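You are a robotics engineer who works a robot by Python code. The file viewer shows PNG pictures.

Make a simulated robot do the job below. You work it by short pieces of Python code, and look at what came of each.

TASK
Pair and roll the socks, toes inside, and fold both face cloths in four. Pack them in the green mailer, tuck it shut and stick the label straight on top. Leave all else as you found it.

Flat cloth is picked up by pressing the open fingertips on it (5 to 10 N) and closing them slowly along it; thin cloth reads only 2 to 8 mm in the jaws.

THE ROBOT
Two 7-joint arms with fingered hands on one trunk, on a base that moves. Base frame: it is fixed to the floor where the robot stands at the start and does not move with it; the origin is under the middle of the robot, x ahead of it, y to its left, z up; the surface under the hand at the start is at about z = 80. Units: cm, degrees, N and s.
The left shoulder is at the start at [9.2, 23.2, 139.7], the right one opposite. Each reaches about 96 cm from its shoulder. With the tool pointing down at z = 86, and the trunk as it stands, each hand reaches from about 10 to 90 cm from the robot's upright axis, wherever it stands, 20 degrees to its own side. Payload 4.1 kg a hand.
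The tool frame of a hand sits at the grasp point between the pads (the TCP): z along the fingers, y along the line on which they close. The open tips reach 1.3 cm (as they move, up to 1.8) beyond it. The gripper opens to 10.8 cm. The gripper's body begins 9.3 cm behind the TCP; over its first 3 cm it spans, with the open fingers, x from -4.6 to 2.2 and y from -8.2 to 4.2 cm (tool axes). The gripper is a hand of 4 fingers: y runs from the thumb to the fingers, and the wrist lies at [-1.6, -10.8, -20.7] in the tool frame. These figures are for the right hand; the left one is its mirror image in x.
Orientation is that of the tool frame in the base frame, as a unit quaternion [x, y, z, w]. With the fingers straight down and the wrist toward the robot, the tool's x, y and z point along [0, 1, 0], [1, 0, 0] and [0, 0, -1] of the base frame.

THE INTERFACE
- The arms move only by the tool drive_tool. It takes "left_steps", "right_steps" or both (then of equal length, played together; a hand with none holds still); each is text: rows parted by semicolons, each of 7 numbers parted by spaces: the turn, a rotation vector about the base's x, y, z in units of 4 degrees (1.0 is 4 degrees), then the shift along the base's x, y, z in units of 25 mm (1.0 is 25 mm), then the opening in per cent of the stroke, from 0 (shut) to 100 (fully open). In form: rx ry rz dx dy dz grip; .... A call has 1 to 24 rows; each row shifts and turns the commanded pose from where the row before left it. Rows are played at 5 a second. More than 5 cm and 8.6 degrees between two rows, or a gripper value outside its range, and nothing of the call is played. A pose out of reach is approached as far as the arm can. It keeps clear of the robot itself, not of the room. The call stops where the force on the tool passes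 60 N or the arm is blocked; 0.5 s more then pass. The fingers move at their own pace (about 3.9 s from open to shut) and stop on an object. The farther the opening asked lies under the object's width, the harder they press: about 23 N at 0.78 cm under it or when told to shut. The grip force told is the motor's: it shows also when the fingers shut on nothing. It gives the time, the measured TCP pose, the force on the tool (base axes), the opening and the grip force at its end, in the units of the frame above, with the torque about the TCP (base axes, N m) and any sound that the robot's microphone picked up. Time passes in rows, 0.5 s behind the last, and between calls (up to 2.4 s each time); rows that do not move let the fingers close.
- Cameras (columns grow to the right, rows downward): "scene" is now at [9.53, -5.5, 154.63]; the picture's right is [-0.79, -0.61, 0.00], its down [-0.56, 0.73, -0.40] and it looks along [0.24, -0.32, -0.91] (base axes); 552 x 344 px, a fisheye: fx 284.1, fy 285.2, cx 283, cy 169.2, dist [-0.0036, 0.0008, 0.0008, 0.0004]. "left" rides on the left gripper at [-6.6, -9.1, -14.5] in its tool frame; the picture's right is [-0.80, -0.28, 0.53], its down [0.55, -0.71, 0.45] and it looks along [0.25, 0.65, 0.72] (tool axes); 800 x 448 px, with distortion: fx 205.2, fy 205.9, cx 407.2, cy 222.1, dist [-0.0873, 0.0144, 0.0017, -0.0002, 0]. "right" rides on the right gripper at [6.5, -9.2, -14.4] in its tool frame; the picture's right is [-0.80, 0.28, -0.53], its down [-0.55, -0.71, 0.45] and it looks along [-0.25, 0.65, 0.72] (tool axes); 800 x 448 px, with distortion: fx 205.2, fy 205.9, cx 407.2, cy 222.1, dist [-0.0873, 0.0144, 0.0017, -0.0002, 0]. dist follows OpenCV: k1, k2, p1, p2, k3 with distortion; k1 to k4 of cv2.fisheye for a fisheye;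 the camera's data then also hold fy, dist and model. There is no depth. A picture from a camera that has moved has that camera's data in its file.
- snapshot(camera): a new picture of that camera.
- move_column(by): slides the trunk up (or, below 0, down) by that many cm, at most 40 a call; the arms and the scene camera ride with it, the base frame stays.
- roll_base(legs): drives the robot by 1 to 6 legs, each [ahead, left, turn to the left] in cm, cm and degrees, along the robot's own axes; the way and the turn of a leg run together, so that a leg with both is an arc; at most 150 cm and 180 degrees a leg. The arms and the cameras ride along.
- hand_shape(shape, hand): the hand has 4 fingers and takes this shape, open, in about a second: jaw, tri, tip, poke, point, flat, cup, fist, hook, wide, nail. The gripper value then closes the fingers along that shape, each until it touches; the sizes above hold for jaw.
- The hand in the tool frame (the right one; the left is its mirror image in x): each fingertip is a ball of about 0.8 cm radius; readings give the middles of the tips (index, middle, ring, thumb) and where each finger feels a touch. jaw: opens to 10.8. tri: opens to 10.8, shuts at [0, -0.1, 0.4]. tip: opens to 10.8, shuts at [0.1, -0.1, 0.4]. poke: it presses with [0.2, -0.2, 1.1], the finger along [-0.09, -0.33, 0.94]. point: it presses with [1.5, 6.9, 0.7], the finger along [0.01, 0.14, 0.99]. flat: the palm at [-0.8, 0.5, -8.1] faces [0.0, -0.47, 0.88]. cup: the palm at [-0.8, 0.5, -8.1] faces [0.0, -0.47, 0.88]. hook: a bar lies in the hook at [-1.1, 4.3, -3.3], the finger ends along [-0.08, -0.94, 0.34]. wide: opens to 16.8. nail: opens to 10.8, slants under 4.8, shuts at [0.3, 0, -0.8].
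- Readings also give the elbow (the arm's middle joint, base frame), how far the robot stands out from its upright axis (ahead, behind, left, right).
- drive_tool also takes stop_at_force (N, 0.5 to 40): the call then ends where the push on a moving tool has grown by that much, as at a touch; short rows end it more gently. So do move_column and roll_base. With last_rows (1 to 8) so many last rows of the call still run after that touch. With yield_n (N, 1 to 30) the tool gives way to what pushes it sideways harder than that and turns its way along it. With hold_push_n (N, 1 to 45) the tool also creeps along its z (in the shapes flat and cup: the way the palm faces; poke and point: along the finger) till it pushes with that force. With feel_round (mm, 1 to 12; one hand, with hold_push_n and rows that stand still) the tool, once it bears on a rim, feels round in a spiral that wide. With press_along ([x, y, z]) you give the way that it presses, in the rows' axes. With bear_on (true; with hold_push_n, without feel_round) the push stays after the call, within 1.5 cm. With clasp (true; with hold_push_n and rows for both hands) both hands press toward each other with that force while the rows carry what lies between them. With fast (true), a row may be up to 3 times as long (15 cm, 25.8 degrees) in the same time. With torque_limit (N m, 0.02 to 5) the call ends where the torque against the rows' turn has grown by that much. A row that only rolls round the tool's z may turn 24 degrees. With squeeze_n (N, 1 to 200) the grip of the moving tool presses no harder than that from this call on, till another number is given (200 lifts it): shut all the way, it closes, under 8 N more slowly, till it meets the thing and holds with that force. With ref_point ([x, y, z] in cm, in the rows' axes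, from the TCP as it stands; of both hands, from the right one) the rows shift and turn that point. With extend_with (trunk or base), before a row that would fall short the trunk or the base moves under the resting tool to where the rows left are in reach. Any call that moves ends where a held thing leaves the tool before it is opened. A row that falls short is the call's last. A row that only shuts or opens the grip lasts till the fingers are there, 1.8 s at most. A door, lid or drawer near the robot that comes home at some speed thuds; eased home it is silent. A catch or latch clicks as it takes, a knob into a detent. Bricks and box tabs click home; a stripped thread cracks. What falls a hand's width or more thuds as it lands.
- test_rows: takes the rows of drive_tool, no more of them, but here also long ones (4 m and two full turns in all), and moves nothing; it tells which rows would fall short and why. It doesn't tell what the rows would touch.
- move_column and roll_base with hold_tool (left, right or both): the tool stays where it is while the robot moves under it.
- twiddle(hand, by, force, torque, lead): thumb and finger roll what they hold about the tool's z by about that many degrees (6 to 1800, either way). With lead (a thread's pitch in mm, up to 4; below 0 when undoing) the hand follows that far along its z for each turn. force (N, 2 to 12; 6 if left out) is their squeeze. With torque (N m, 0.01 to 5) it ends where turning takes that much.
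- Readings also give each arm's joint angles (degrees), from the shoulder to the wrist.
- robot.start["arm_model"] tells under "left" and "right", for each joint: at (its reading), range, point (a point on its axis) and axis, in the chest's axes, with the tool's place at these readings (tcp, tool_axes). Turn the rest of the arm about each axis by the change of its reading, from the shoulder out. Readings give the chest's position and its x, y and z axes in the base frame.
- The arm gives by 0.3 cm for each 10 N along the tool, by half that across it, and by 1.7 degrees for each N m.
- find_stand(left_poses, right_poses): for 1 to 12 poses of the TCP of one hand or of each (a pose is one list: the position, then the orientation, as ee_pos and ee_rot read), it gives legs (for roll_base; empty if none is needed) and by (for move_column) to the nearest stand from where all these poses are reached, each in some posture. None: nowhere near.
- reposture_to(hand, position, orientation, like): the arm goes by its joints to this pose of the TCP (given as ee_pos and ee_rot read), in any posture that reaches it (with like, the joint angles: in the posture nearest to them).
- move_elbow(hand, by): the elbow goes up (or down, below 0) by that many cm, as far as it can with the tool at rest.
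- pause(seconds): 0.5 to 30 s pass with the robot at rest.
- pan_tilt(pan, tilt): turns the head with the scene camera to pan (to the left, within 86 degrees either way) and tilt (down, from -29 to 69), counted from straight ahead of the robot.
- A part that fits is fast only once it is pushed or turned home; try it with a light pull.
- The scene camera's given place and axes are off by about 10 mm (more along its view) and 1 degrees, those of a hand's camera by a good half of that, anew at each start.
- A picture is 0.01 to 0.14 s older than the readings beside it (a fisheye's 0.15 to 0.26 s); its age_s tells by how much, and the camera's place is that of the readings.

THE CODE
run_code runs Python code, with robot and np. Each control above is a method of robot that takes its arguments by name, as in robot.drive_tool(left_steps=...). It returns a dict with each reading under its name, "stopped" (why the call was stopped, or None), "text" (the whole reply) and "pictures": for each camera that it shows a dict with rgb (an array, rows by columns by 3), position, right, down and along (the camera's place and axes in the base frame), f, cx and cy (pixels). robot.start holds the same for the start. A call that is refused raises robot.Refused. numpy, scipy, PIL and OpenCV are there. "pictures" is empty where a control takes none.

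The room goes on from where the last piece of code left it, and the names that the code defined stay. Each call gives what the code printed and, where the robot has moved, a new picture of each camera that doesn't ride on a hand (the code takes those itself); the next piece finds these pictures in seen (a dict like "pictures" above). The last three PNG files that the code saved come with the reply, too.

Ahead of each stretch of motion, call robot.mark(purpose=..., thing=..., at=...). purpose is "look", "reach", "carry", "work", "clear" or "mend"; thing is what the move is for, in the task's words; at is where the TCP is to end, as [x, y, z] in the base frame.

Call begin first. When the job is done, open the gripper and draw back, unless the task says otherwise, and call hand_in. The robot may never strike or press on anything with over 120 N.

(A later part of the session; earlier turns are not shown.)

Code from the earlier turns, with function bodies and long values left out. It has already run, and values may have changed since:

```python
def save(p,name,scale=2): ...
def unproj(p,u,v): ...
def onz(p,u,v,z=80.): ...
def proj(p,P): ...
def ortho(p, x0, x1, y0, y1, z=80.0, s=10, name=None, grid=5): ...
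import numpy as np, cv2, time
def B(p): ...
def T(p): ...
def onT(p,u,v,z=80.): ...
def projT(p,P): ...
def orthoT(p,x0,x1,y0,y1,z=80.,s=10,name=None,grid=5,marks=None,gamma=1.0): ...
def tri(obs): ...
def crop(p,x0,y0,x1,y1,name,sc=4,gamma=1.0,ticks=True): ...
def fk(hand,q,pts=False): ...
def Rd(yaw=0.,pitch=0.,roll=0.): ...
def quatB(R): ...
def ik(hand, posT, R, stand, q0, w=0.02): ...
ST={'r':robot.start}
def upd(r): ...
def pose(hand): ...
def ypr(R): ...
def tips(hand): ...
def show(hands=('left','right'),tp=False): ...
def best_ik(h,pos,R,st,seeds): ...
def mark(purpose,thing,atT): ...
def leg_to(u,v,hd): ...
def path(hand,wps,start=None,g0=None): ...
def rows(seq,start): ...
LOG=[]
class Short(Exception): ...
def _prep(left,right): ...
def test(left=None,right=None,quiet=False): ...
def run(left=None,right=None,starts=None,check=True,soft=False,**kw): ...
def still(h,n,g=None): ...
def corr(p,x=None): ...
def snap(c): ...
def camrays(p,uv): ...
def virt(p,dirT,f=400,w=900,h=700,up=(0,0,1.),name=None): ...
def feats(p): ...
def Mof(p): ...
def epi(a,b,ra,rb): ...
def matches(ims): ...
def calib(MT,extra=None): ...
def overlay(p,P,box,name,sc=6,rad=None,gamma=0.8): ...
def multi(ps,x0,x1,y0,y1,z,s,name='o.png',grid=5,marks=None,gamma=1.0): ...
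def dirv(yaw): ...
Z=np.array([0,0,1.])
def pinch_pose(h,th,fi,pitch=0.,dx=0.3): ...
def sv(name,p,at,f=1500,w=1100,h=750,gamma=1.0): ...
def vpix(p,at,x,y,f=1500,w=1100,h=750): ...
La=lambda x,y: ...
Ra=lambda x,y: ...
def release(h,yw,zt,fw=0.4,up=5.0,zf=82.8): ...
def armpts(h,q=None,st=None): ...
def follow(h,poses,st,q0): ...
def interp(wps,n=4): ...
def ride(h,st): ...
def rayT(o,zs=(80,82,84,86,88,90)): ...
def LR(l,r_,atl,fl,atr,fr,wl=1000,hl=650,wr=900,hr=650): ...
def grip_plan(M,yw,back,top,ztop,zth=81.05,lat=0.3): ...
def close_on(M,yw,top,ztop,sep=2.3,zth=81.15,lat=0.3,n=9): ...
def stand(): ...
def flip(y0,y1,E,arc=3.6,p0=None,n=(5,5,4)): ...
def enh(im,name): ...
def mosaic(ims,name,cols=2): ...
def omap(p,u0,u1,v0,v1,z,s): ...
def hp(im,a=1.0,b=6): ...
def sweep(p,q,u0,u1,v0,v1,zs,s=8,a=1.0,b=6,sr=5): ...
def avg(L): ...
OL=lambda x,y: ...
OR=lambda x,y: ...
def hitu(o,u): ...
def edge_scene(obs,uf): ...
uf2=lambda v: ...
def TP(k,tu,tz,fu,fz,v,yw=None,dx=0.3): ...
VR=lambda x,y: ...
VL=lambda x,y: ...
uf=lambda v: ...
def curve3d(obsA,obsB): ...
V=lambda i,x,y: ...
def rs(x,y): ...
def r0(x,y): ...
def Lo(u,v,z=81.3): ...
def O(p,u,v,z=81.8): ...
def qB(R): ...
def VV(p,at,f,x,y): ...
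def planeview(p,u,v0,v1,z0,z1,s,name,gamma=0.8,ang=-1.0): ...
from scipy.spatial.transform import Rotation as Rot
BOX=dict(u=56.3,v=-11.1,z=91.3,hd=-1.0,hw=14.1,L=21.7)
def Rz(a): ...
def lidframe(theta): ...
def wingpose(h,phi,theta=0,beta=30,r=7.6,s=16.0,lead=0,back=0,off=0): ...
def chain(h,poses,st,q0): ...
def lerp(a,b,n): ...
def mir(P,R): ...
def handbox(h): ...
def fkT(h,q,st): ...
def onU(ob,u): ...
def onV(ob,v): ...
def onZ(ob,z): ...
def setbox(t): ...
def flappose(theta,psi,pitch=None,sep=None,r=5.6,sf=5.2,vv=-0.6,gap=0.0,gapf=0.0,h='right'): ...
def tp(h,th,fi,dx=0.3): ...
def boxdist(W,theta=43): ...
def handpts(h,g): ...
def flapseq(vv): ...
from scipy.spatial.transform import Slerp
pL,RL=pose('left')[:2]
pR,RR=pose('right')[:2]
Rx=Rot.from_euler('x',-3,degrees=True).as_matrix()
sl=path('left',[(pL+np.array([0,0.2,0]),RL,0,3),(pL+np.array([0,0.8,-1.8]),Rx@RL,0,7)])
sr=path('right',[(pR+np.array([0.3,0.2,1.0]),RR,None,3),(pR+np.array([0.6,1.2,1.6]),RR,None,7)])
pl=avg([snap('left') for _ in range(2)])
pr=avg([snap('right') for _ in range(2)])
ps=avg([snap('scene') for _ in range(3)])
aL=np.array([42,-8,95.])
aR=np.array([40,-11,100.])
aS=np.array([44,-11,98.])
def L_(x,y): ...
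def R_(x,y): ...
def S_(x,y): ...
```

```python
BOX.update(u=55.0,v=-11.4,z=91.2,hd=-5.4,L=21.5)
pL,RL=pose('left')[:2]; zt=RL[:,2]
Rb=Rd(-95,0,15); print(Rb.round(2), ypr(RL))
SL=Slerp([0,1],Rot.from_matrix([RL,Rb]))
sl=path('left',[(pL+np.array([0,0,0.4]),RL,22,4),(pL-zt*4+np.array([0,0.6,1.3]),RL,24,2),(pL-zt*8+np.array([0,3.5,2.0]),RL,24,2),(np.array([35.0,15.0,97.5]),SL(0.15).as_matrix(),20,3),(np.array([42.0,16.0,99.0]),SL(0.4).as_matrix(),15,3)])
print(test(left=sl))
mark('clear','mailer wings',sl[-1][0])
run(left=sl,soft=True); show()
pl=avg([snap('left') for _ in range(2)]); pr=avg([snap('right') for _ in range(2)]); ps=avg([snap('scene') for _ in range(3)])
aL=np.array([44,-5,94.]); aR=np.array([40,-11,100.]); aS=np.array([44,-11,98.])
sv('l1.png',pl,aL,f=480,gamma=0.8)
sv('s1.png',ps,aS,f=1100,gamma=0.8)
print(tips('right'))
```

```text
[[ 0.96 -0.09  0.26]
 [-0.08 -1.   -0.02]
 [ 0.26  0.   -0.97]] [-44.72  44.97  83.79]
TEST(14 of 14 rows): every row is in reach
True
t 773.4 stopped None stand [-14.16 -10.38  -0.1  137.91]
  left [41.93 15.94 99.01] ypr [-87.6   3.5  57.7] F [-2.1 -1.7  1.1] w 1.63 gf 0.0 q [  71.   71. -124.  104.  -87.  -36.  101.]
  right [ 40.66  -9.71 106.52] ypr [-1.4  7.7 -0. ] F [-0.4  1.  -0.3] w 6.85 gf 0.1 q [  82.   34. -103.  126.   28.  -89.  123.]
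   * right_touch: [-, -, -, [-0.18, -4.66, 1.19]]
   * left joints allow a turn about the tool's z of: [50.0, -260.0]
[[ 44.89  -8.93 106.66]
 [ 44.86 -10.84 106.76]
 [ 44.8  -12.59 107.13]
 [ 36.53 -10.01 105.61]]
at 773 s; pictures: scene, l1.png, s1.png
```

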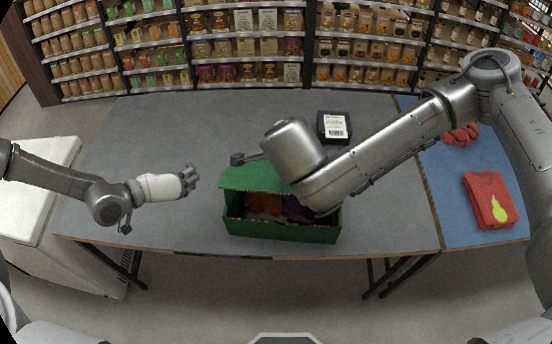

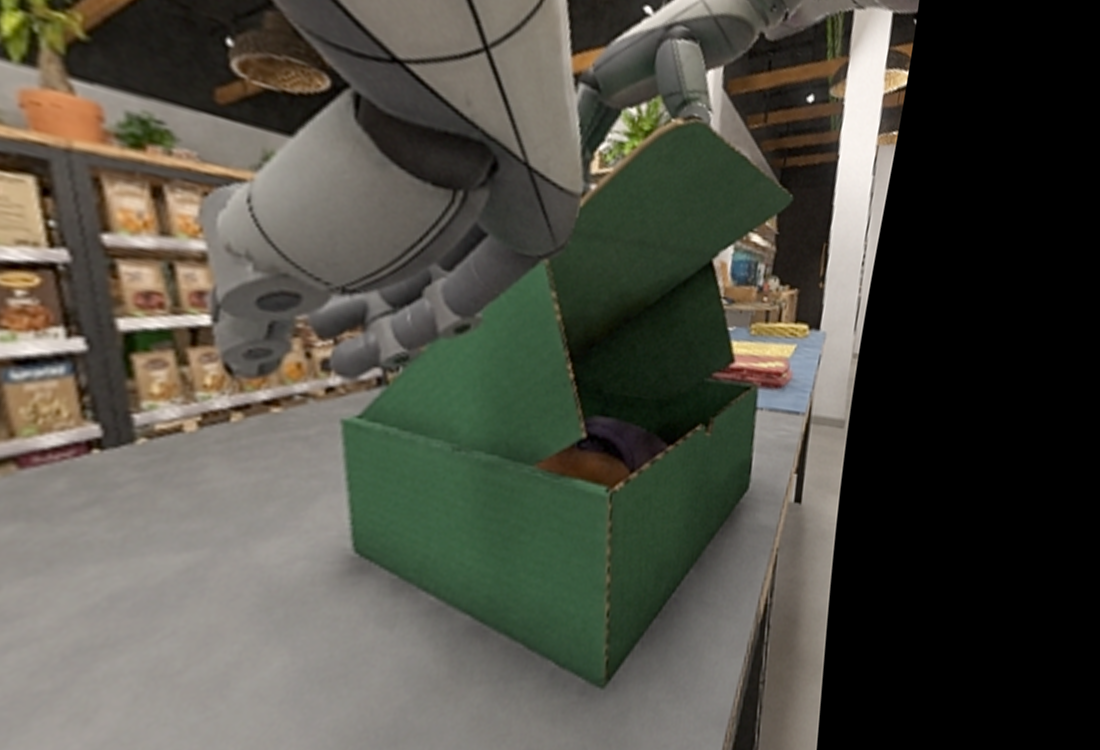

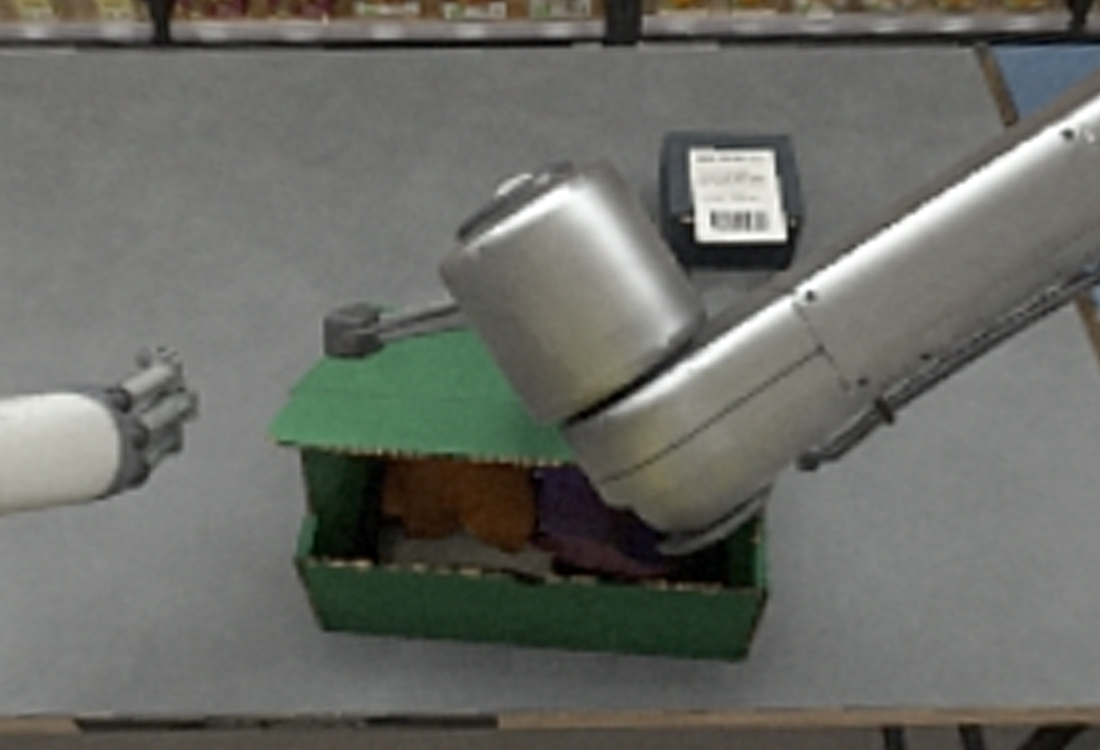

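```python
def lidpt(theta,s,n=0.95,vv=0.0):
    H,es,nl,ev=lidframe(theta); return H+es*s+nl*n+ev*vv
th0=tips('right')[3]; H,es,nl,ev=lidframe(54.5); print((th0-H)@es,(th0-H)@nl,(th0-H)@ev)
vv=(th0-H)@ev; o0=th0-lidpt(54.5,23.5,vv=vv)
W=[]; N=12
for i in range(1,N+1):
    t=i/N; te=0.5-0.5*np.cos(np.pi*t) if False else t; th_=54.5+(88.0-54.5)*te
    th=lidpt(th_,23.5-0.6*te,vv=vv*(1-te))+o0*(1-te); pt=7.7*(1-te)
    fi=th+(dirv(-1.4-4*te)*np.cos(np.radians(pt))+Z*np.sin(np.radians(pt)))*8.4
    W.append((*tp('right',th,fi,0.25),1))
sr=path('right',W); print(test(right=sr))
mark('work','mailer lid',sr[-1][0])
run(right=sr,soft=True); show(('right',)); print(tips('right'))
pl=avg([snap('left') for _ in range(2)]); pr=avg([snap('right') for _ in range(2)]); ps=avg([snap('scene') for _ in range(3)])
aL=np.array([38,-5,90.]); aR=np.array([38,-11,90.]); aS=np.array([44,-11,92.])
sv('l1.png',pl,aL,f=600,gamma=0.8)
sv('r1.png',pr,aR,f=400,gamma=0.8)
sv('s1.png',ps,aS,f=1100,gamma=0.8)
```

```text
23.441859878446902 0.9754661329602425 -0.35534878165878553
TEST(12 of 12 rows): every row is in reach
True
t 776.2 stopped None stand [-14.19 -10.37  -0.1  137.8 ]
  right [36.43 -9.4  93.32] ypr [-5.6  0.3 -0. ] F [-1.  0.  2.] w 6.88 gf 0.1 q [  70.   26. -109.  116.   24.  -86.  129.]
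   * right_touch: [-, -, -, [-0.13, -4.85, 1.09]]
   * right joints allow a turn about the tool's z of: [60.0, -280.0]
[[ 40.68  -8.92  92.91]
 [ 40.53 -10.83  93.01]
 [ 40.39 -12.57  93.38]
 [ 32.13  -9.5   92.98]]
at 776 s; pictures: scene, l1.png, r1.png, s1.png
```

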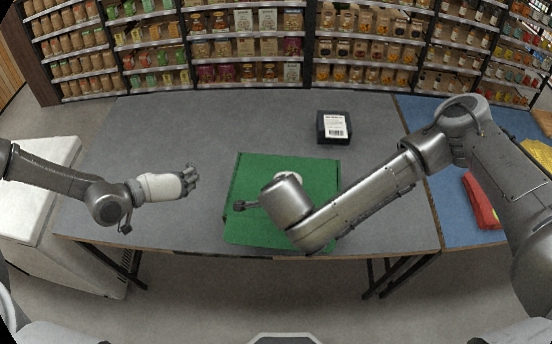

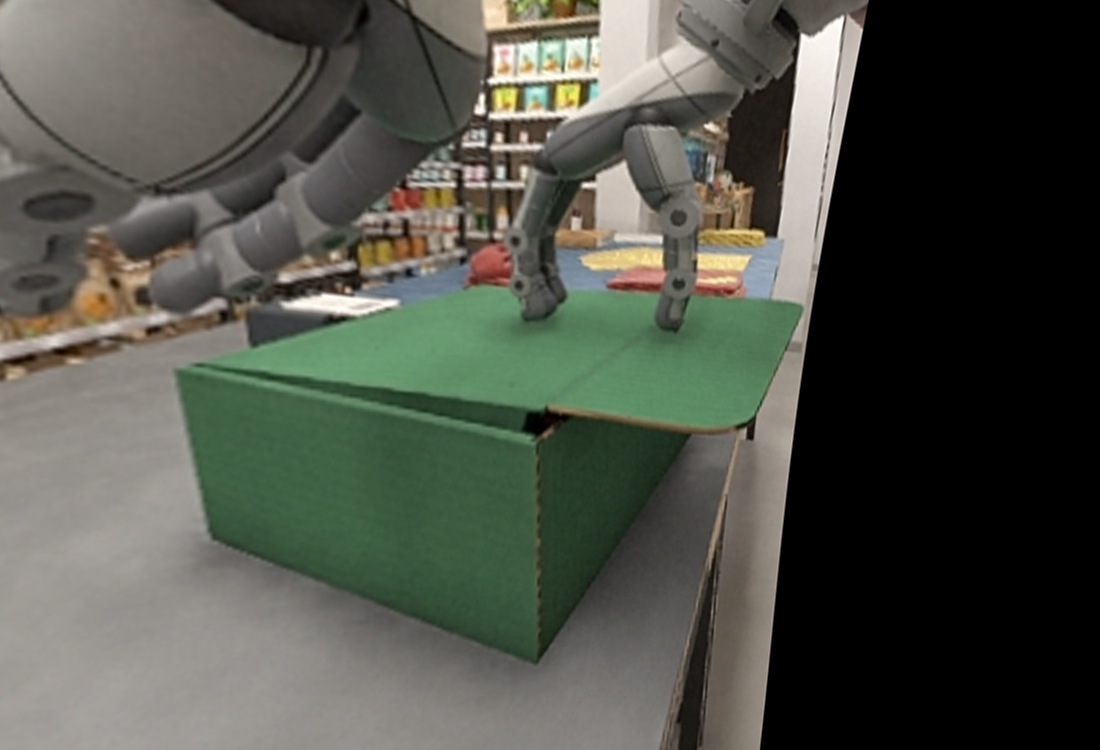

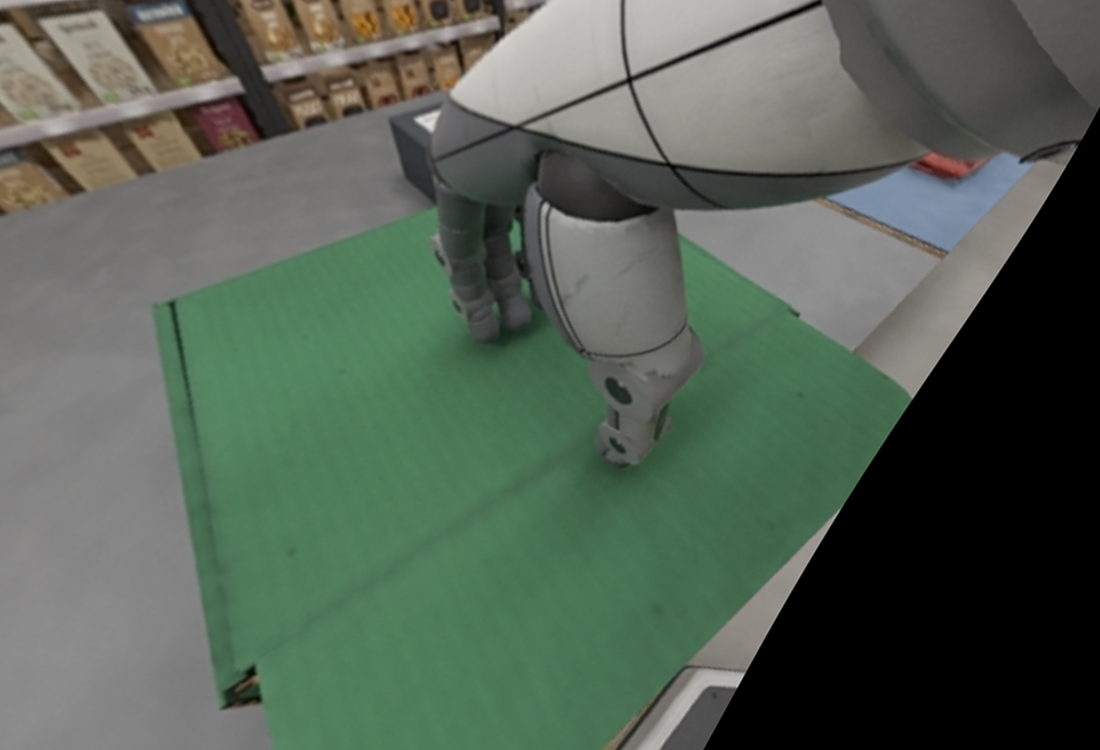

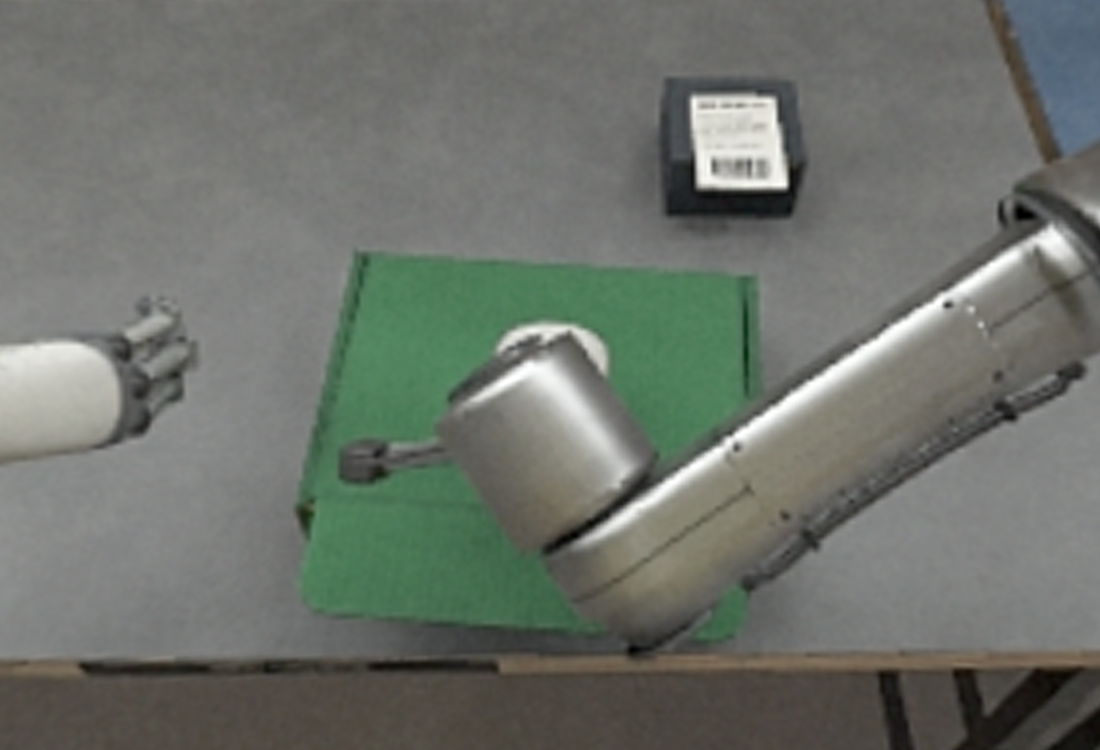

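```python
def L_(x,y): return vpix(pl,aL,x,y,f=600)
def R_(x,y): return vpix(pr,aR,x,y,f=400)
def S_(x,y): return vpix(ps,aS,x,y,f=1100)
print('FL top',tri([L_(538,440),R_(221,708)]),'BL top',tri([L_(176,371),R_(153,304)]),'crease L',tri([L_(549,407),R_(255,665)]))
print('FL bottom',onZ(L_(538,661),80.05),'BL bottom',onZ(L_(211,538),80.05))
print('crease R',onZ(R_(798,313),92.1),'BR',onZ(S_(757,277),91.0),'BL',onZ(S_(354,251),91.0))
orthoT(pr,24,58,-30,10,z=91.8,s=26,name='r1.png',gamma=0.8,marks=[t for t in tips('right')])
```

```text
FL top (array([34.28,  6.19, 91.17]), [0.0, 0.0]) BL top (array([56.85,  3.95, 90.9 ]), [0.13, 0.13]) crease L (array([34.41,  4.64, 91.98]), [0.0, 0.0])
FL bottom [34.46  5.92 80.05] BL bottom [56.81  3.84 80.05]
crease R [ 31.13 -23.03  92.1 ] BR [ 53.52 -27.13  91.  ] BL [56.89  4.03 91.  ]
at 776 s; pictures: r1.png
```

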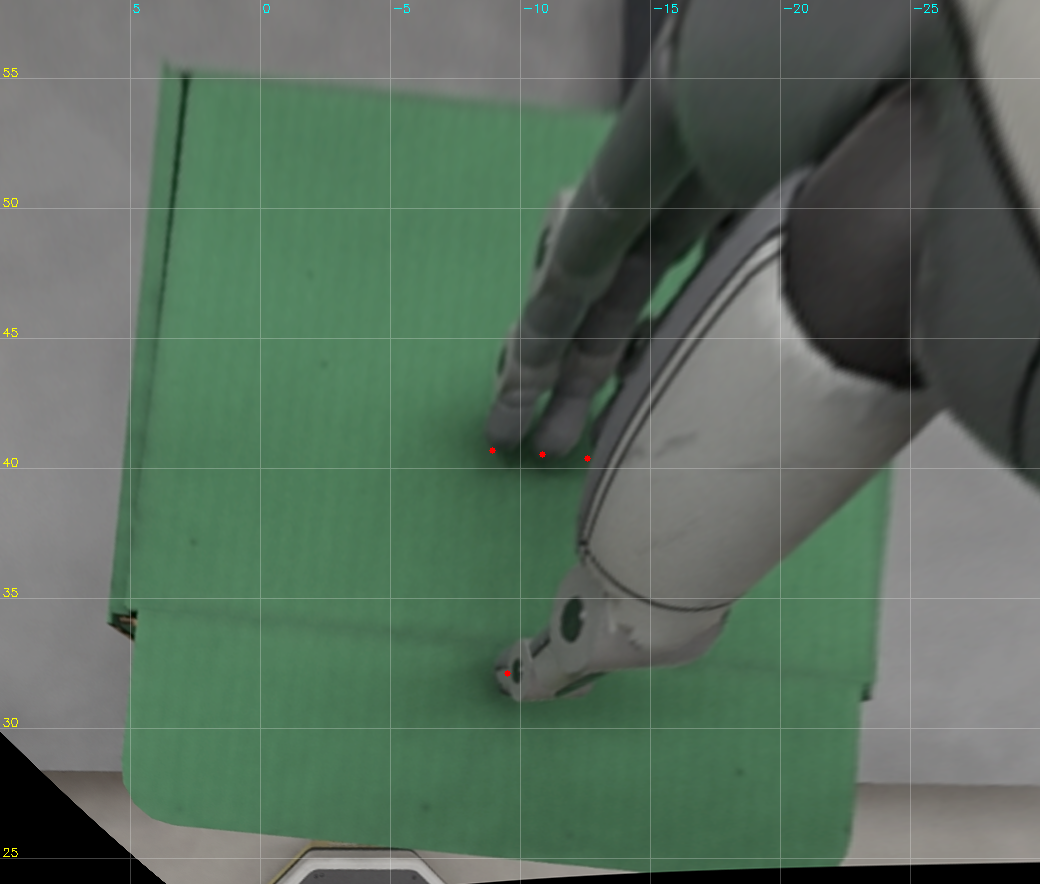

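```python
BOX.update(u=55.05,v=-11.55,z=91.2,hd=-5.9,L=21.9)
def overwall(a,r=6.0,sf=6.0,allow=0.75,gap=0.0,press=0.1):
    h=0.15
    for _ in range(30): h=((0.55+h*h/(2*21.9))*np.sin(np.radians(a))+0.15)/np.cos(np.radians(a))
    al=np.degrees(np.arcsin((h-0.15)/21.9)); theta=90-al
    H,es,nl,ev=lidframe(theta); C=H+es*BOX['L']; p=np.radians(a+al)
    f=es*np.cos(p)-nl*np.sin(p); nf=nl*np.cos(p)+es*np.sin(p)
    th=C+f*r+nf*(0.95+gap); fi=lidpt(90-al*allow,BOX['L']-sf,0.95-press)
    return th,fi,theta,a+al
t=tips('right'); th=t[3].copy(); d=dirv(-5.9)
th1,fi1,_,_=overwall(0,gap=0.45)
W=[(*tp('right',th,fi1+Z*0.6,0.25),2),(*tp('right',th-Z*0.15,fi1,0.25),2),(*tp('right',th1,fi1,0.25),7)]
for a in (0,5,10,15,20,25,30):
    x=overwall(a); W.append((*tp('right',x[0],x[1],0.25),1))
print([(w[0].round(1).tolist(),round(w[2])) for w in W])
sr=path('right',W); print(test(right=sr))
mark('work','mailer flap',sr[-1][0])
run(right=sr,soft=True); show(('right',)); print(tips('right'))
pl=avg([snap('left') for _ in range(2)]); pr=avg([snap('right') for _ in range(2)])
sv('l1.png',pl,aL,f=600,gamma=0.8)
sv('r1.png',pr,aR,f=400,gamma=0.8)
```

```text
[([35.7, -9.5, 93.2], 53), ([35.7, -9.5, 92.8], 53), ([33.3, -9.1, 92.7], 98), ([33.3, -9.1, 92.5], 98), ([33.3, -9.0, 92.2], 98), ([33.2, -9.0, 92.0], 99), ([33.2, -9.0, 91.8], 99), ([33.3, -9.0, 91.6], 99), ([33.3, -9.1, 91.4], 98), ([33.4, -9.1, 91.2], 98)]
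TEST(18 of 18 rows): every row is in reach
True
t 780.3 stopped None stand [-14.33 -10.4   -0.1  137.85]
  right [33.16 -9.06 91.34] ypr [-5.7 13.   0.1] F [-1.8 -0.1  7.2] w 10.19 gf 0.1 q [  66.   20. -116.  115.    9.  -99.  137.]
   * right_touch: [-, -, -, [-0.79, -5.64, 0.94]]
   * right joints allow a turn about the tool's z of: [40.0, -280.0]
[[ 38.86  -8.8   92.13]
 [ 38.83 -10.61  92.27]
 [ 38.9  -12.46  92.61]
 [ 27.62  -9.16  89.72]]
at 782 s; pictures: scene, l1.png, r1.png
```

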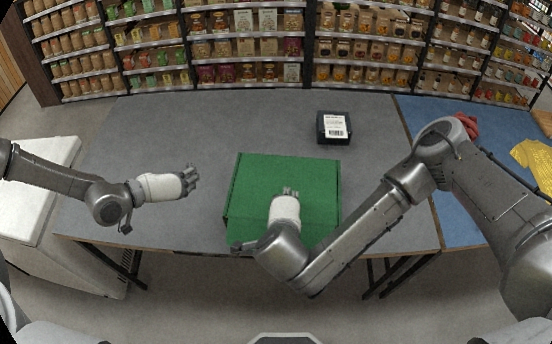

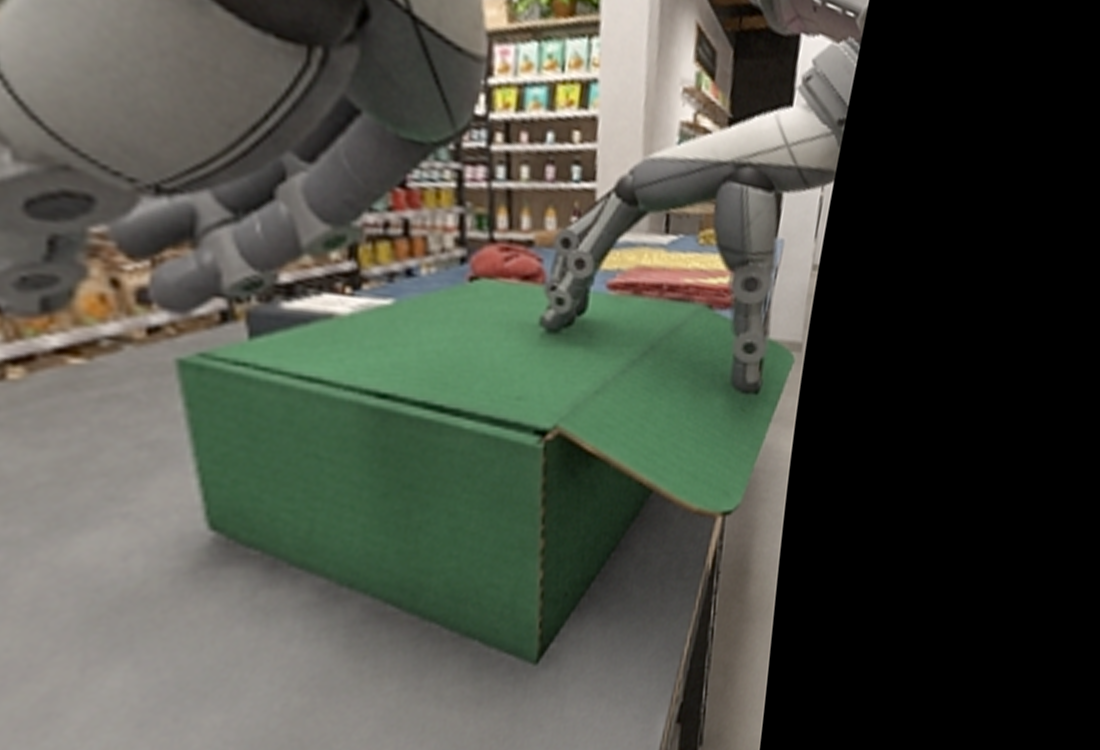

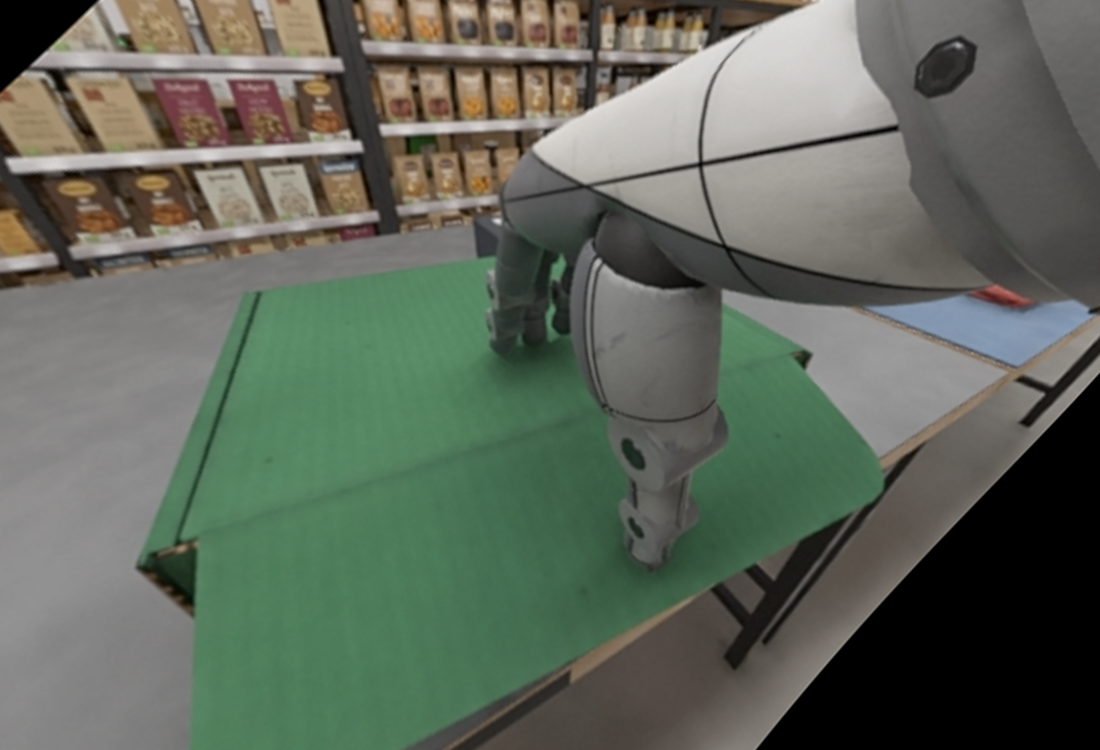

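```python
import inspect
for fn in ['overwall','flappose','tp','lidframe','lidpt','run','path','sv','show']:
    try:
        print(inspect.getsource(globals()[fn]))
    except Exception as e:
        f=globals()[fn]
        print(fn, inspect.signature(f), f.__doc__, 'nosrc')
print(BOX)
show(['left','right']) if True else None
```

```text
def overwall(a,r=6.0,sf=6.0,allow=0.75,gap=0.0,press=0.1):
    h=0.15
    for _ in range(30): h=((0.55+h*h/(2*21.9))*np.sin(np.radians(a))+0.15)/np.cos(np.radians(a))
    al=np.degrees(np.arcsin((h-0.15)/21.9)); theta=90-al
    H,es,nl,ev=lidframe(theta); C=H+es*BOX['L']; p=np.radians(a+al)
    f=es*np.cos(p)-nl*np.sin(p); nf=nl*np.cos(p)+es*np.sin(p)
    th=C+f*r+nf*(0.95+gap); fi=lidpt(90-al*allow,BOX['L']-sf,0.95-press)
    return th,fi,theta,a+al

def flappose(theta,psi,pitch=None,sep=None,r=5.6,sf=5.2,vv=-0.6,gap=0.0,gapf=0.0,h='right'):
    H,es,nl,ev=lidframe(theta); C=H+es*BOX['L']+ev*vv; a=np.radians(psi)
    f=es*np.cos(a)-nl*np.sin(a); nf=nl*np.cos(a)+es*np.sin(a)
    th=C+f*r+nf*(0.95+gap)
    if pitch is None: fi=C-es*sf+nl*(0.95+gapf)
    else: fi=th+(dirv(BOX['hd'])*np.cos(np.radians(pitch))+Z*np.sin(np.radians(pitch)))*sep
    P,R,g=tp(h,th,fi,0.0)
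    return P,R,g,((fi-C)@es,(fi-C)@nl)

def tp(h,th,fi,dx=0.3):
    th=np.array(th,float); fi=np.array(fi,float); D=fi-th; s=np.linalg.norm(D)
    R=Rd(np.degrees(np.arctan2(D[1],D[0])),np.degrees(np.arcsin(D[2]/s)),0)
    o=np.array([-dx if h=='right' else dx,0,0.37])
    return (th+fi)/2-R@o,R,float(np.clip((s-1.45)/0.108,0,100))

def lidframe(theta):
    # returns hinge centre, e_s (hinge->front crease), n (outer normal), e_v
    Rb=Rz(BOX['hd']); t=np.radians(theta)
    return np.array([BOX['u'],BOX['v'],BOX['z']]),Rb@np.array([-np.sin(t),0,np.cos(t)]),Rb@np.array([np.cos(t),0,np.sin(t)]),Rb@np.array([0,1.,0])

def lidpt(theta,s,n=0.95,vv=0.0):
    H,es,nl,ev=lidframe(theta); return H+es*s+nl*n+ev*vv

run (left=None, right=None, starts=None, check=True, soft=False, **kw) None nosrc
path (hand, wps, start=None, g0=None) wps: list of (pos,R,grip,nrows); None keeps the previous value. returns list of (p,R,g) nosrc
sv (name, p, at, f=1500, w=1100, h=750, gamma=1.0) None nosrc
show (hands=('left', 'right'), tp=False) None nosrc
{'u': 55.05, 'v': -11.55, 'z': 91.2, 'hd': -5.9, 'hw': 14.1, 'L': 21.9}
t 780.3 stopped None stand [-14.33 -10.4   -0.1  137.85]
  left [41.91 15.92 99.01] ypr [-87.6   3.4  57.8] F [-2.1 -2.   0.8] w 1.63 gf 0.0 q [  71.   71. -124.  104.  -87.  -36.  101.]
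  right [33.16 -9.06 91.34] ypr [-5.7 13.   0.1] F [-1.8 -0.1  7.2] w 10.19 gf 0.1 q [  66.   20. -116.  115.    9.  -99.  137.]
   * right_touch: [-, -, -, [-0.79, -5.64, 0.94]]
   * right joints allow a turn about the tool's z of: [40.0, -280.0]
at 782 s; pictures: none, as the robot has not moved
```

```python
ps=snap('scene'); pl=snap('left'); pr=snap('right')
sv('s1.png',ps,np.array([42,-9,90.]),f=1100)
sv('l1.png',pl,np.array([38,-5,90.]),f=600)
sv('r1.png',pr,np.array([33,-9,89.]),f=500)
for a in [30,40,50,55,60,65,70]:
    th,fi,t_,psi=overwall(a); P,R,g=tp('right',th,fi,0.0); print(a,th.round(2),fi.round(2),round(t_,1),round(psi,1),P.round(2),np.round(ypr(R),1),round(g,1))
```

```text
30 [27.63 -8.72 89.37] [39.25 -9.92 92.24] 89.1 30.9 [33.35 -9.31 91.16] [-5.9 13.8  0. ] 97.9
40 [28.09 -8.76 88.59] [39.25 -9.92 92.33] 88.7 41.3 [33.56 -9.33 90.81] [-5.9 18.5  0. ] 96.1
50 [28.72 -8.83 87.98] [39.26 -9.92 92.46] 88.0 52.0 [33.85 -9.36 90.56] [-5.9 23.   0. ] 93.1
55 [29.09 -8.87 87.77] [39.27 -9.92 92.56] 87.6 57.4 [34.02 -9.38 90.5 ] [-5.9 25.1  0. ] 91.2
60 [29.49 -8.91 87.65] [39.28 -9.92 92.69] 86.9 63.1 [34.22 -9.4  90.5 ] [-5.9 27.1  0. ] 88.9
65 [29.94 -8.96 87.68] [39.3  -9.92 92.88] 86.0 69.0 [34.44 -9.42 90.61] [-5.9 28.9  0. ] 86.1
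70 [30.44 -9.01 88.01] [39.34 -9.93 93.21] 84.4 75.6 [34.7  -9.45 90.93] [-5.9 30.1  0. ] 82.4
at 782 s; pictures: s1.png, l1.png, r1.png
```

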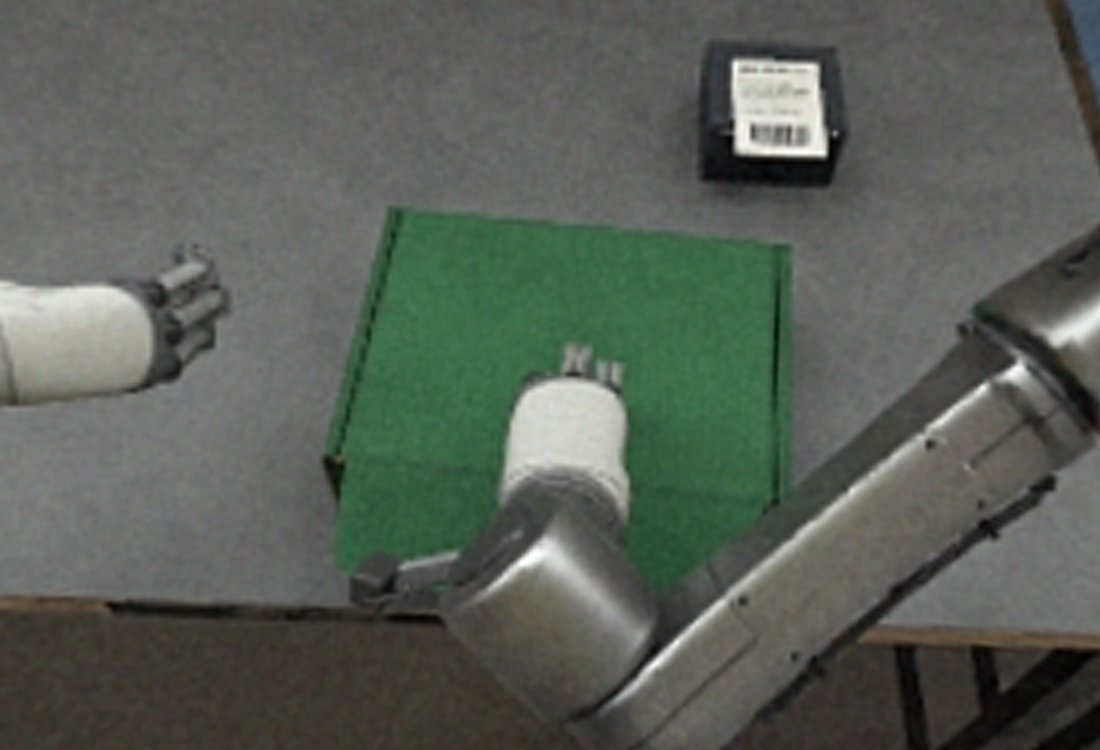

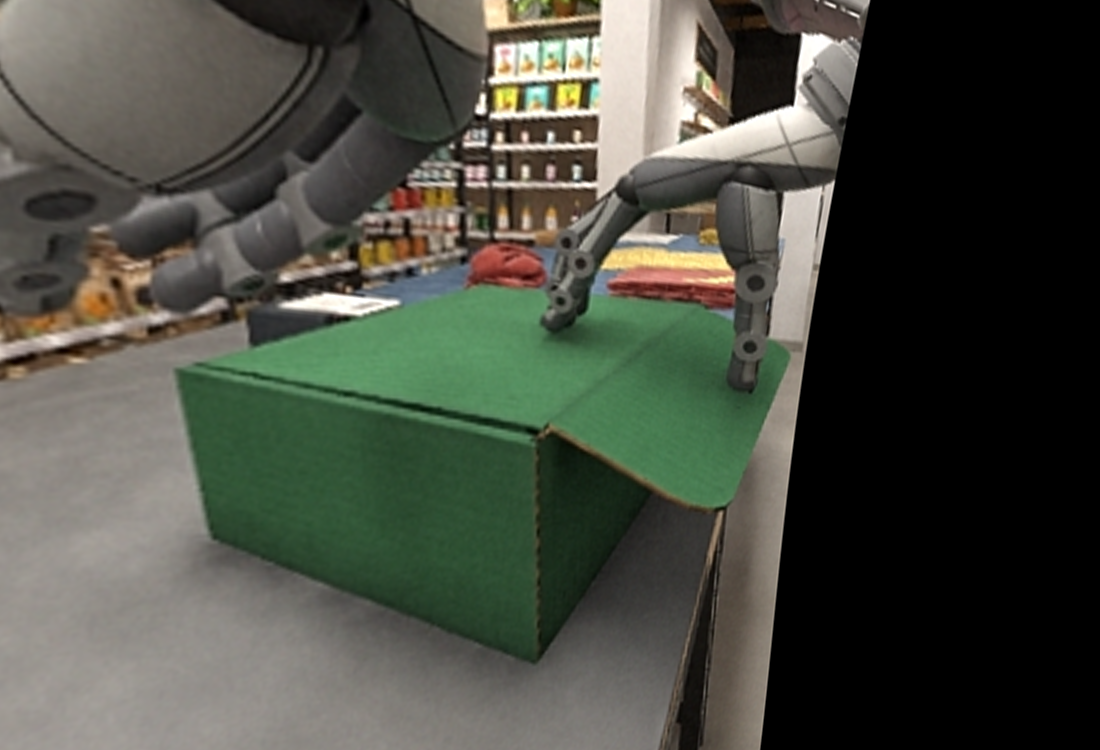

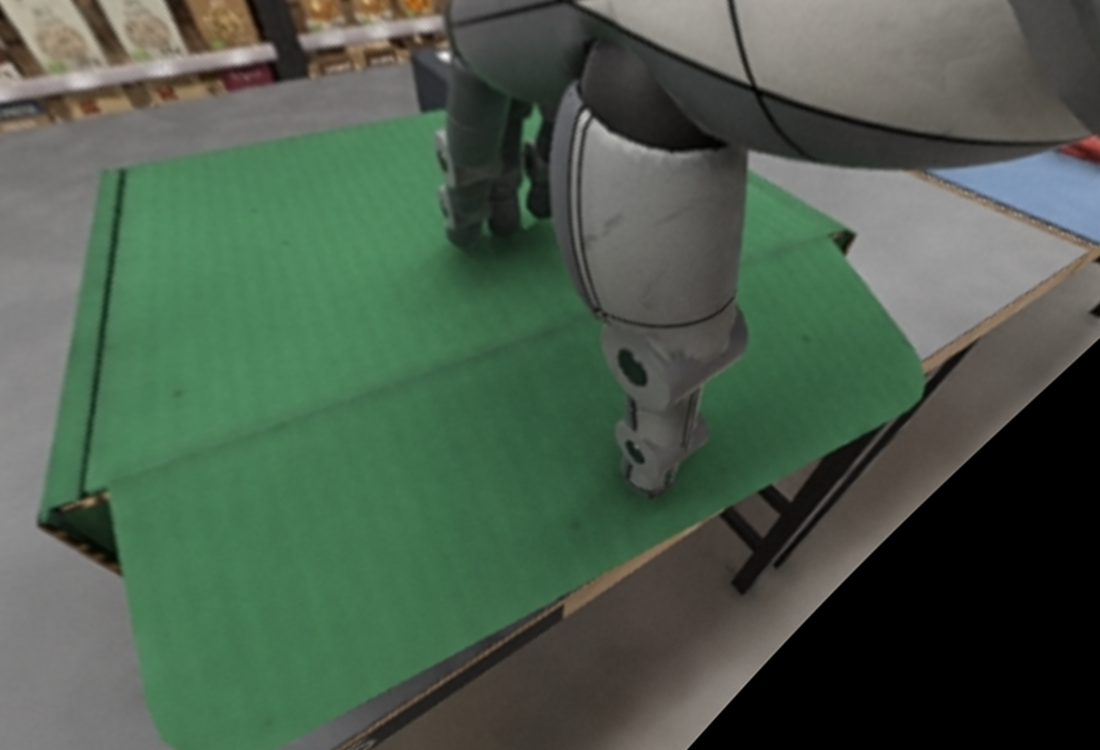

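```python
wps=[]
for a in [35,40,45,50]:
    th,fi,t_,psi=overwall(a,press=0.3); P,R,g=tp('right',th,fi,0.0); wps.append((P,R,g,2))
rows=path('right',wps)
print(test(right=rows))
mark('work','mailer front flap',wps[-1][0])
r=run(right=rows,stop_at_force=18)
show(['right'])
print(tips('right'))
ps=snap('scene'); pl=snap('left'); pr=snap('right')
sv('s1.png',ps,np.array([42,-9,90.]),f=1100)
sv('l1.png',pl,np.array([38,-5,90.]),f=600)
sv('r1.png',pr,np.array([33,-9,89.]),f=500)
```

```text
Traceback (most recent call last):
  File "code243", line 6, in <module>
    print(test(right=rows))
          ~~~~^^^^^^^^^^^^
TypeError: 'list' object is not callable
at 782 s; pictures: none, as the robot has not moved
```

```python
import dis,io
for fn in [test,run,_prep,path,upd]:
    s=io.StringIO(); dis.dis(fn,file=s)
    out=[]
    for l in s.getvalue().splitlines():
        p=l.split()
        if '(' in l: out.append(l[l.index('('):])
        elif 'CALL' in l: out.append('CALL'+p[-1])
    print(fn.__name__,' '.join(out)[:2500]); print()
print(LOG[-1])
```

```text
test (_prep + NULL) (left, right) CALL2 (seqs, n) (np) (unique + NULL|self) (np) (linspace + NULL|self) (0) (n) (1) (-) (min + NULL) (n) (24) CALL2 CALL3 (round + NULL|self) CALL0 (astype + NULL|self) (int) CALL1 CALL1 (idx) (seqs) (h) (i) (to L7) (h, h) (rows + NULL) (idx) (i) (to L5) (i, seqs) (h) (i) (to L4) (i) (pose + NULL) (h) CALL1 CALL2 (to L2) (RW) (h) (i) (robot) (test_rows) (()) (RW) (h) (to L11) (h, h) ('_steps') (+) (';') (join + NULL|self) (RW, h) CALL1 (to L10) (h) CALL1 (r) ('short') (r) ('text') (bad) (bad) (to L13) (quiet) (to L14) (print + NULL) ('TEST(%d of %d rows):') (len + NULL) (idx) CALL1 (n) (%) ('\n') (join + NULL|self) (<code object <genexpr> at 0x7f9deb3a7330, file "<string>", line 14>) (r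) ('text') (split + NULL|self) ('\n') CALL1 CALL0 CALL1 CALL2 (bad) (i) (i) (h) (h) (.0) (to L5) (l) ('fingertips') (l) (to L4) (to L2) (l) (to L2) (None) (INTRINSIC_STOPITERATION_ERROR)

run (_prep + NULL) (left, right) CALL2 (seqs, n) (check) (to L1) (test + NULL) (left, right) (True) (('quiet',)) CALL3 (to L1) (Short + NULL) ('test says short; nothing moved') CALL1 (seqs) (h) (to L5) (h, h) (rows + NULL) (seqs, h) (starts) (to L4) (get + NULL|self) (h) (pose + NULL) (h) CALL1 CALL2 CALL2 (to L3) (RW) (h) (range + NULL) (0) (n) (24) CALL3 (to L17) (i) (upd + NULL) (robot) (drive_tool) (()) (RW) (h) (to L10) (h, h) ('_steps') (+) (';') (join + NULL|self) (RW, h) (i, i) (24) (+) CALL1 (to L9) (h) (kw) CALL1 CALL1 (r) (seqs) (to L13) (h, seqs) (h) (min + NULL) (n, i) (24) (+) CALL2 (1) (-) (2) (G) (h) (to L12) (LOG) (append + NULL|self) (r) ('text') CALL1 ('out of reach') (r) ('text') (to L14) (show + NULL) CALL0 (Short + NULL) ('fell short') CALL1 (r) ('stopped') (to L15) (to L7) (print + NULL) ('STOPPED') (r) ('stopped') CALL2 ('stop_at_force') (kw) (to L16) (soft) (to L16) (show + NULL) CALL0 (Short + NULL) ('stopped') CALL1 (r) (r) (h) (h)

_prep ('left') (left) ('right') (right) (h) (s) (to L5) (h, s) (s) (to L4) (to L2) (h) (list + NULL) (s) CALL1 (to L2) (seqs) (h) (s) (max + NULL) (<code object <genexpr> at 0x7f9df69b8130, file "<string>", line 5>) (seqs) (values + NULL|self) CALL0 CALL0 CALL1 (n) (seqs) (to L8) (h, seqs) (h) (seqs, h) (-1) (n) (len + NULL) (seqs, h) CALL1 (-) (*) (+=) (to L7) (seqs, n) (s) (h) (.0) (to L3) (s) (len + NULL) (s) CALL1 (to L2) (None) (INTRINSIC_STOPITERATION_ERROR)

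path (start) (to L1) (start) (to L2) (pose + NULL) (hand) CALL1 (p, R) (g0) (to L3) (G) (hand) (to L4) (g0) (g) (out) (wps) (to L14) (p1, R1) (g1, n) (p1) (to L6) (p) (to L7) (np) (array + NULL|self) (p1) (float) CALL2 (p1, R1) (to L8) (R) (to L9) (R1) (R1, g1) (to L10) (g) (to L11) (g1) (g1) (Rot) (from_matrix + NULL|self) (R1, R) (T) (@) CALL1 (as_rotvec + NULL|self) CALL0 (rv) (range + NULL) (1) (n) (1) (+) CALL2 (to L13) (i) (i, n) (/) (s, out) (append + NULL|self) (p, p1) (p) (-) (s) (*) (+) (Rot) (from_rotvec + NULL|self) (rv, s) (*) CALL1 (as_matrix + NULL|self) CALL0 (R) (@) (g, g1) (g) (-) (s) (*) (+) CALL1 (to L12) (p1, R1) (g1) (g, R) (p) (to L5) (out)

upd ('left_ee_pos') (r) (to L1) (r) (ST) ('r') (r)

clock: 780.3
left_ee_pos: [44.77, -2.27, 99.01]
left_ee_rot: [0.858, -0.176, 0.47, 0.115]
left_wrist_force: [-2.7, -1.0, 0.8]
left_torque: [0.0, -0.23, 0.39]
left_width: 1.63
left_grasp_force: 0.0
left_shape: jaw
left_fingertips: [[-0.8, 1.6, 0.36], [0.97, 1.49, 0.47], [2.74, 1.57, -0.02], [0.0, -1.69, 0.39]]
left_joint angles: [70.9, 71.2, -124.4, 103.6, -87.3, -35.5, 101.2]
left_elbow: [33.2, 33.4, 138.7]
right_ee_pos: [26.72, -21.62, 91.34]
right_ee_rot: [0.858, 0.501, 0.058, 0.097]
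right_wrist_force: [-1.7, 0.6, 7.2]
right_torque: [0.4, 0.58, 0.08]
right_width: 10.19
right_grasp_force: 0.1
right_shape: jaw
right_fingertips: [[0.83, 5.68, 0.5], [-0.98, 5.86, 0.39], [-2.81, 6.19, 0.12], [-0.66, -5.72, 0.34]]
right_touch: [-, -, -, [-0.79, -5.64, 0.94]]
right_joint angles: [65.7, 20.3, -116.5, 114.9, 9.3, -99.0, 136.8]
right_elbow: [10.8, -46.7, 122.6]
right joints allow a turn about the tool's z of: [40.0, -280.0]
trunk travel left (down, up): [-88.5, 5.5]
robot x, y, heading: [-17.7, -3.77, -23.8]
stands out: [59.0, 29.0, 63.0, 35.0]
chest position: [-17.3, -3.76, 137.85]
chest axes: [[0.9159, -0.4015, -0.0029], [0.4015, 0.9159, -0.0013], [0.0032, 0.0001, 1.0]]
head pan, tilt: [0.0, 52.1]
at 782 s; pictures: none, as the robot has not moved
```

```python
_o=np.array(B(np.array([0.,0,0])))
RTB=np.column_stack([np.array(B(np.eye(3)[i]))-_o for i in range(3)])
print(RTB.round(4))
def rows(seq,start):
    p,R=start[0],start[1]; out=[]
    for (p1,R1,g) in seq:
        rv=RTB@Rot.from_matrix(R1@R.T).as_rotvec(); d=RTB@(np.array(p1,float)-p)
        out.append('%.4f %.4f %.4f %.4f %.4f %.4f %.2f'%(*(np.degrees(rv)/4),*(d/2.5),float(np.clip(g,0,100))))
        p,R=np.array(p1,float),R1
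    return out
p,R=pose('right')
print(np.round(Rot.from_matrix(RTB@R).as_quat(),3), np.round(quatB(R),3), ST['r']['right_ee_rot'], np.round(B(p),2), ST['r']['right_ee_pos'])
wps=[]
for a in [35,40,45,50]:
    th,fi,t_,psi=overwall(a,press=0.3); P,R,g=tp('right',th,fi,0.0); wps.append((P,R,g,2))
sq=path('right',wps)
print('\n'.join(rows(sq,pose('right'))))
print(test(right=sq))
```

```text
[[ 0.92  0.4   0.  ]
 [-0.4   0.92  0.  ]
 [ 0.    0.    1.  ]]
[0.86 0.5  0.06 0.1 ] [0.86 0.5  0.06 0.1 ] [0.858, 0.501, 0.058, 0.097] [ 26.72 -21.62  91.34] [26.72, -21.62, 91.34]
-0.1527 -0.2359 -0.0226 0.0320 -0.0710 -0.0925 97.27
-0.1527 -0.2359 -0.0226 0.0320 -0.0710 -0.0925 96.61
-0.1429 -0.2515 0.0000 0.0199 -0.0113 -0.0332 96.04
-0.1429 -0.2515 0.0000 0.0199 -0.0113 -0.0332 95.48
-0.1406 -0.2476 -0.0000 0.0236 -0.0134 -0.0281 94.78
-0.1406 -0.2476 -0.0000 0.0236 -0.0134 -0.0281 94.08
-0.1374 -0.2418 0.0000 0.0271 -0.0154 -0.0216 93.24
-0.1374 -0.2418 0.0000 0.0271 -0.0154 -0.0216 92.40
TEST(8 of 8 rows): every row is in reach
True
at 782 s; pictures: scene
```

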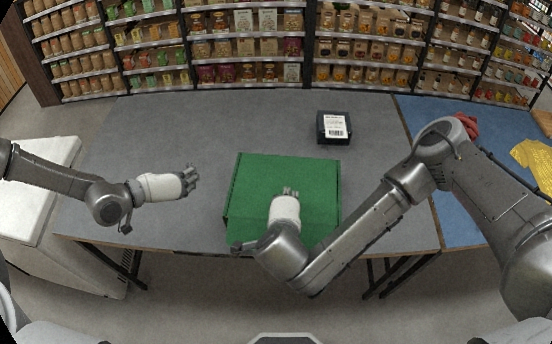

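```python
mark('work','mailer front flap',wps[-1][0])
r=run(right=sq,stop_at_force=18)
show(['right'])
print(tips('right'))
ps=snap('scene'); pl=snap('left'); pr=snap('right')
sv('s1.png',ps,np.array([42,-9,90.]),f=1100)
sv('l1.png',pl,np.array([38,-5,90.]),f=600)
sv('r1.png',pr,np.array([33,-9,89.]),f=500)
```

```text
t 784.5 stopped None stand [-14.33 -10.35  -0.1  137.79]
  right [33.92 -9.37 90.42] ypr [-6.1 22.4 -0.3] F [-3.   0.4  3.9] w 9.58 gf 0.1 q [  64.   17. -121.  110.    3. -105.  140.]
   * right_touch: [[0.89, 5.15, 1.24], -, -, [-0.43, -4.56, 1.1]]
   * right joints allow a turn about the tool's z of: [30.0, -260.0]
[[ 39.27  -9.01  92.18]
 [ 38.99 -10.93  92.15]
 [ 38.99 -12.68  92.6 ]
 [ 29.55  -9.46  88.17]]
at 787 s; pictures: scene, s1.png, l1.png, r1.png
```

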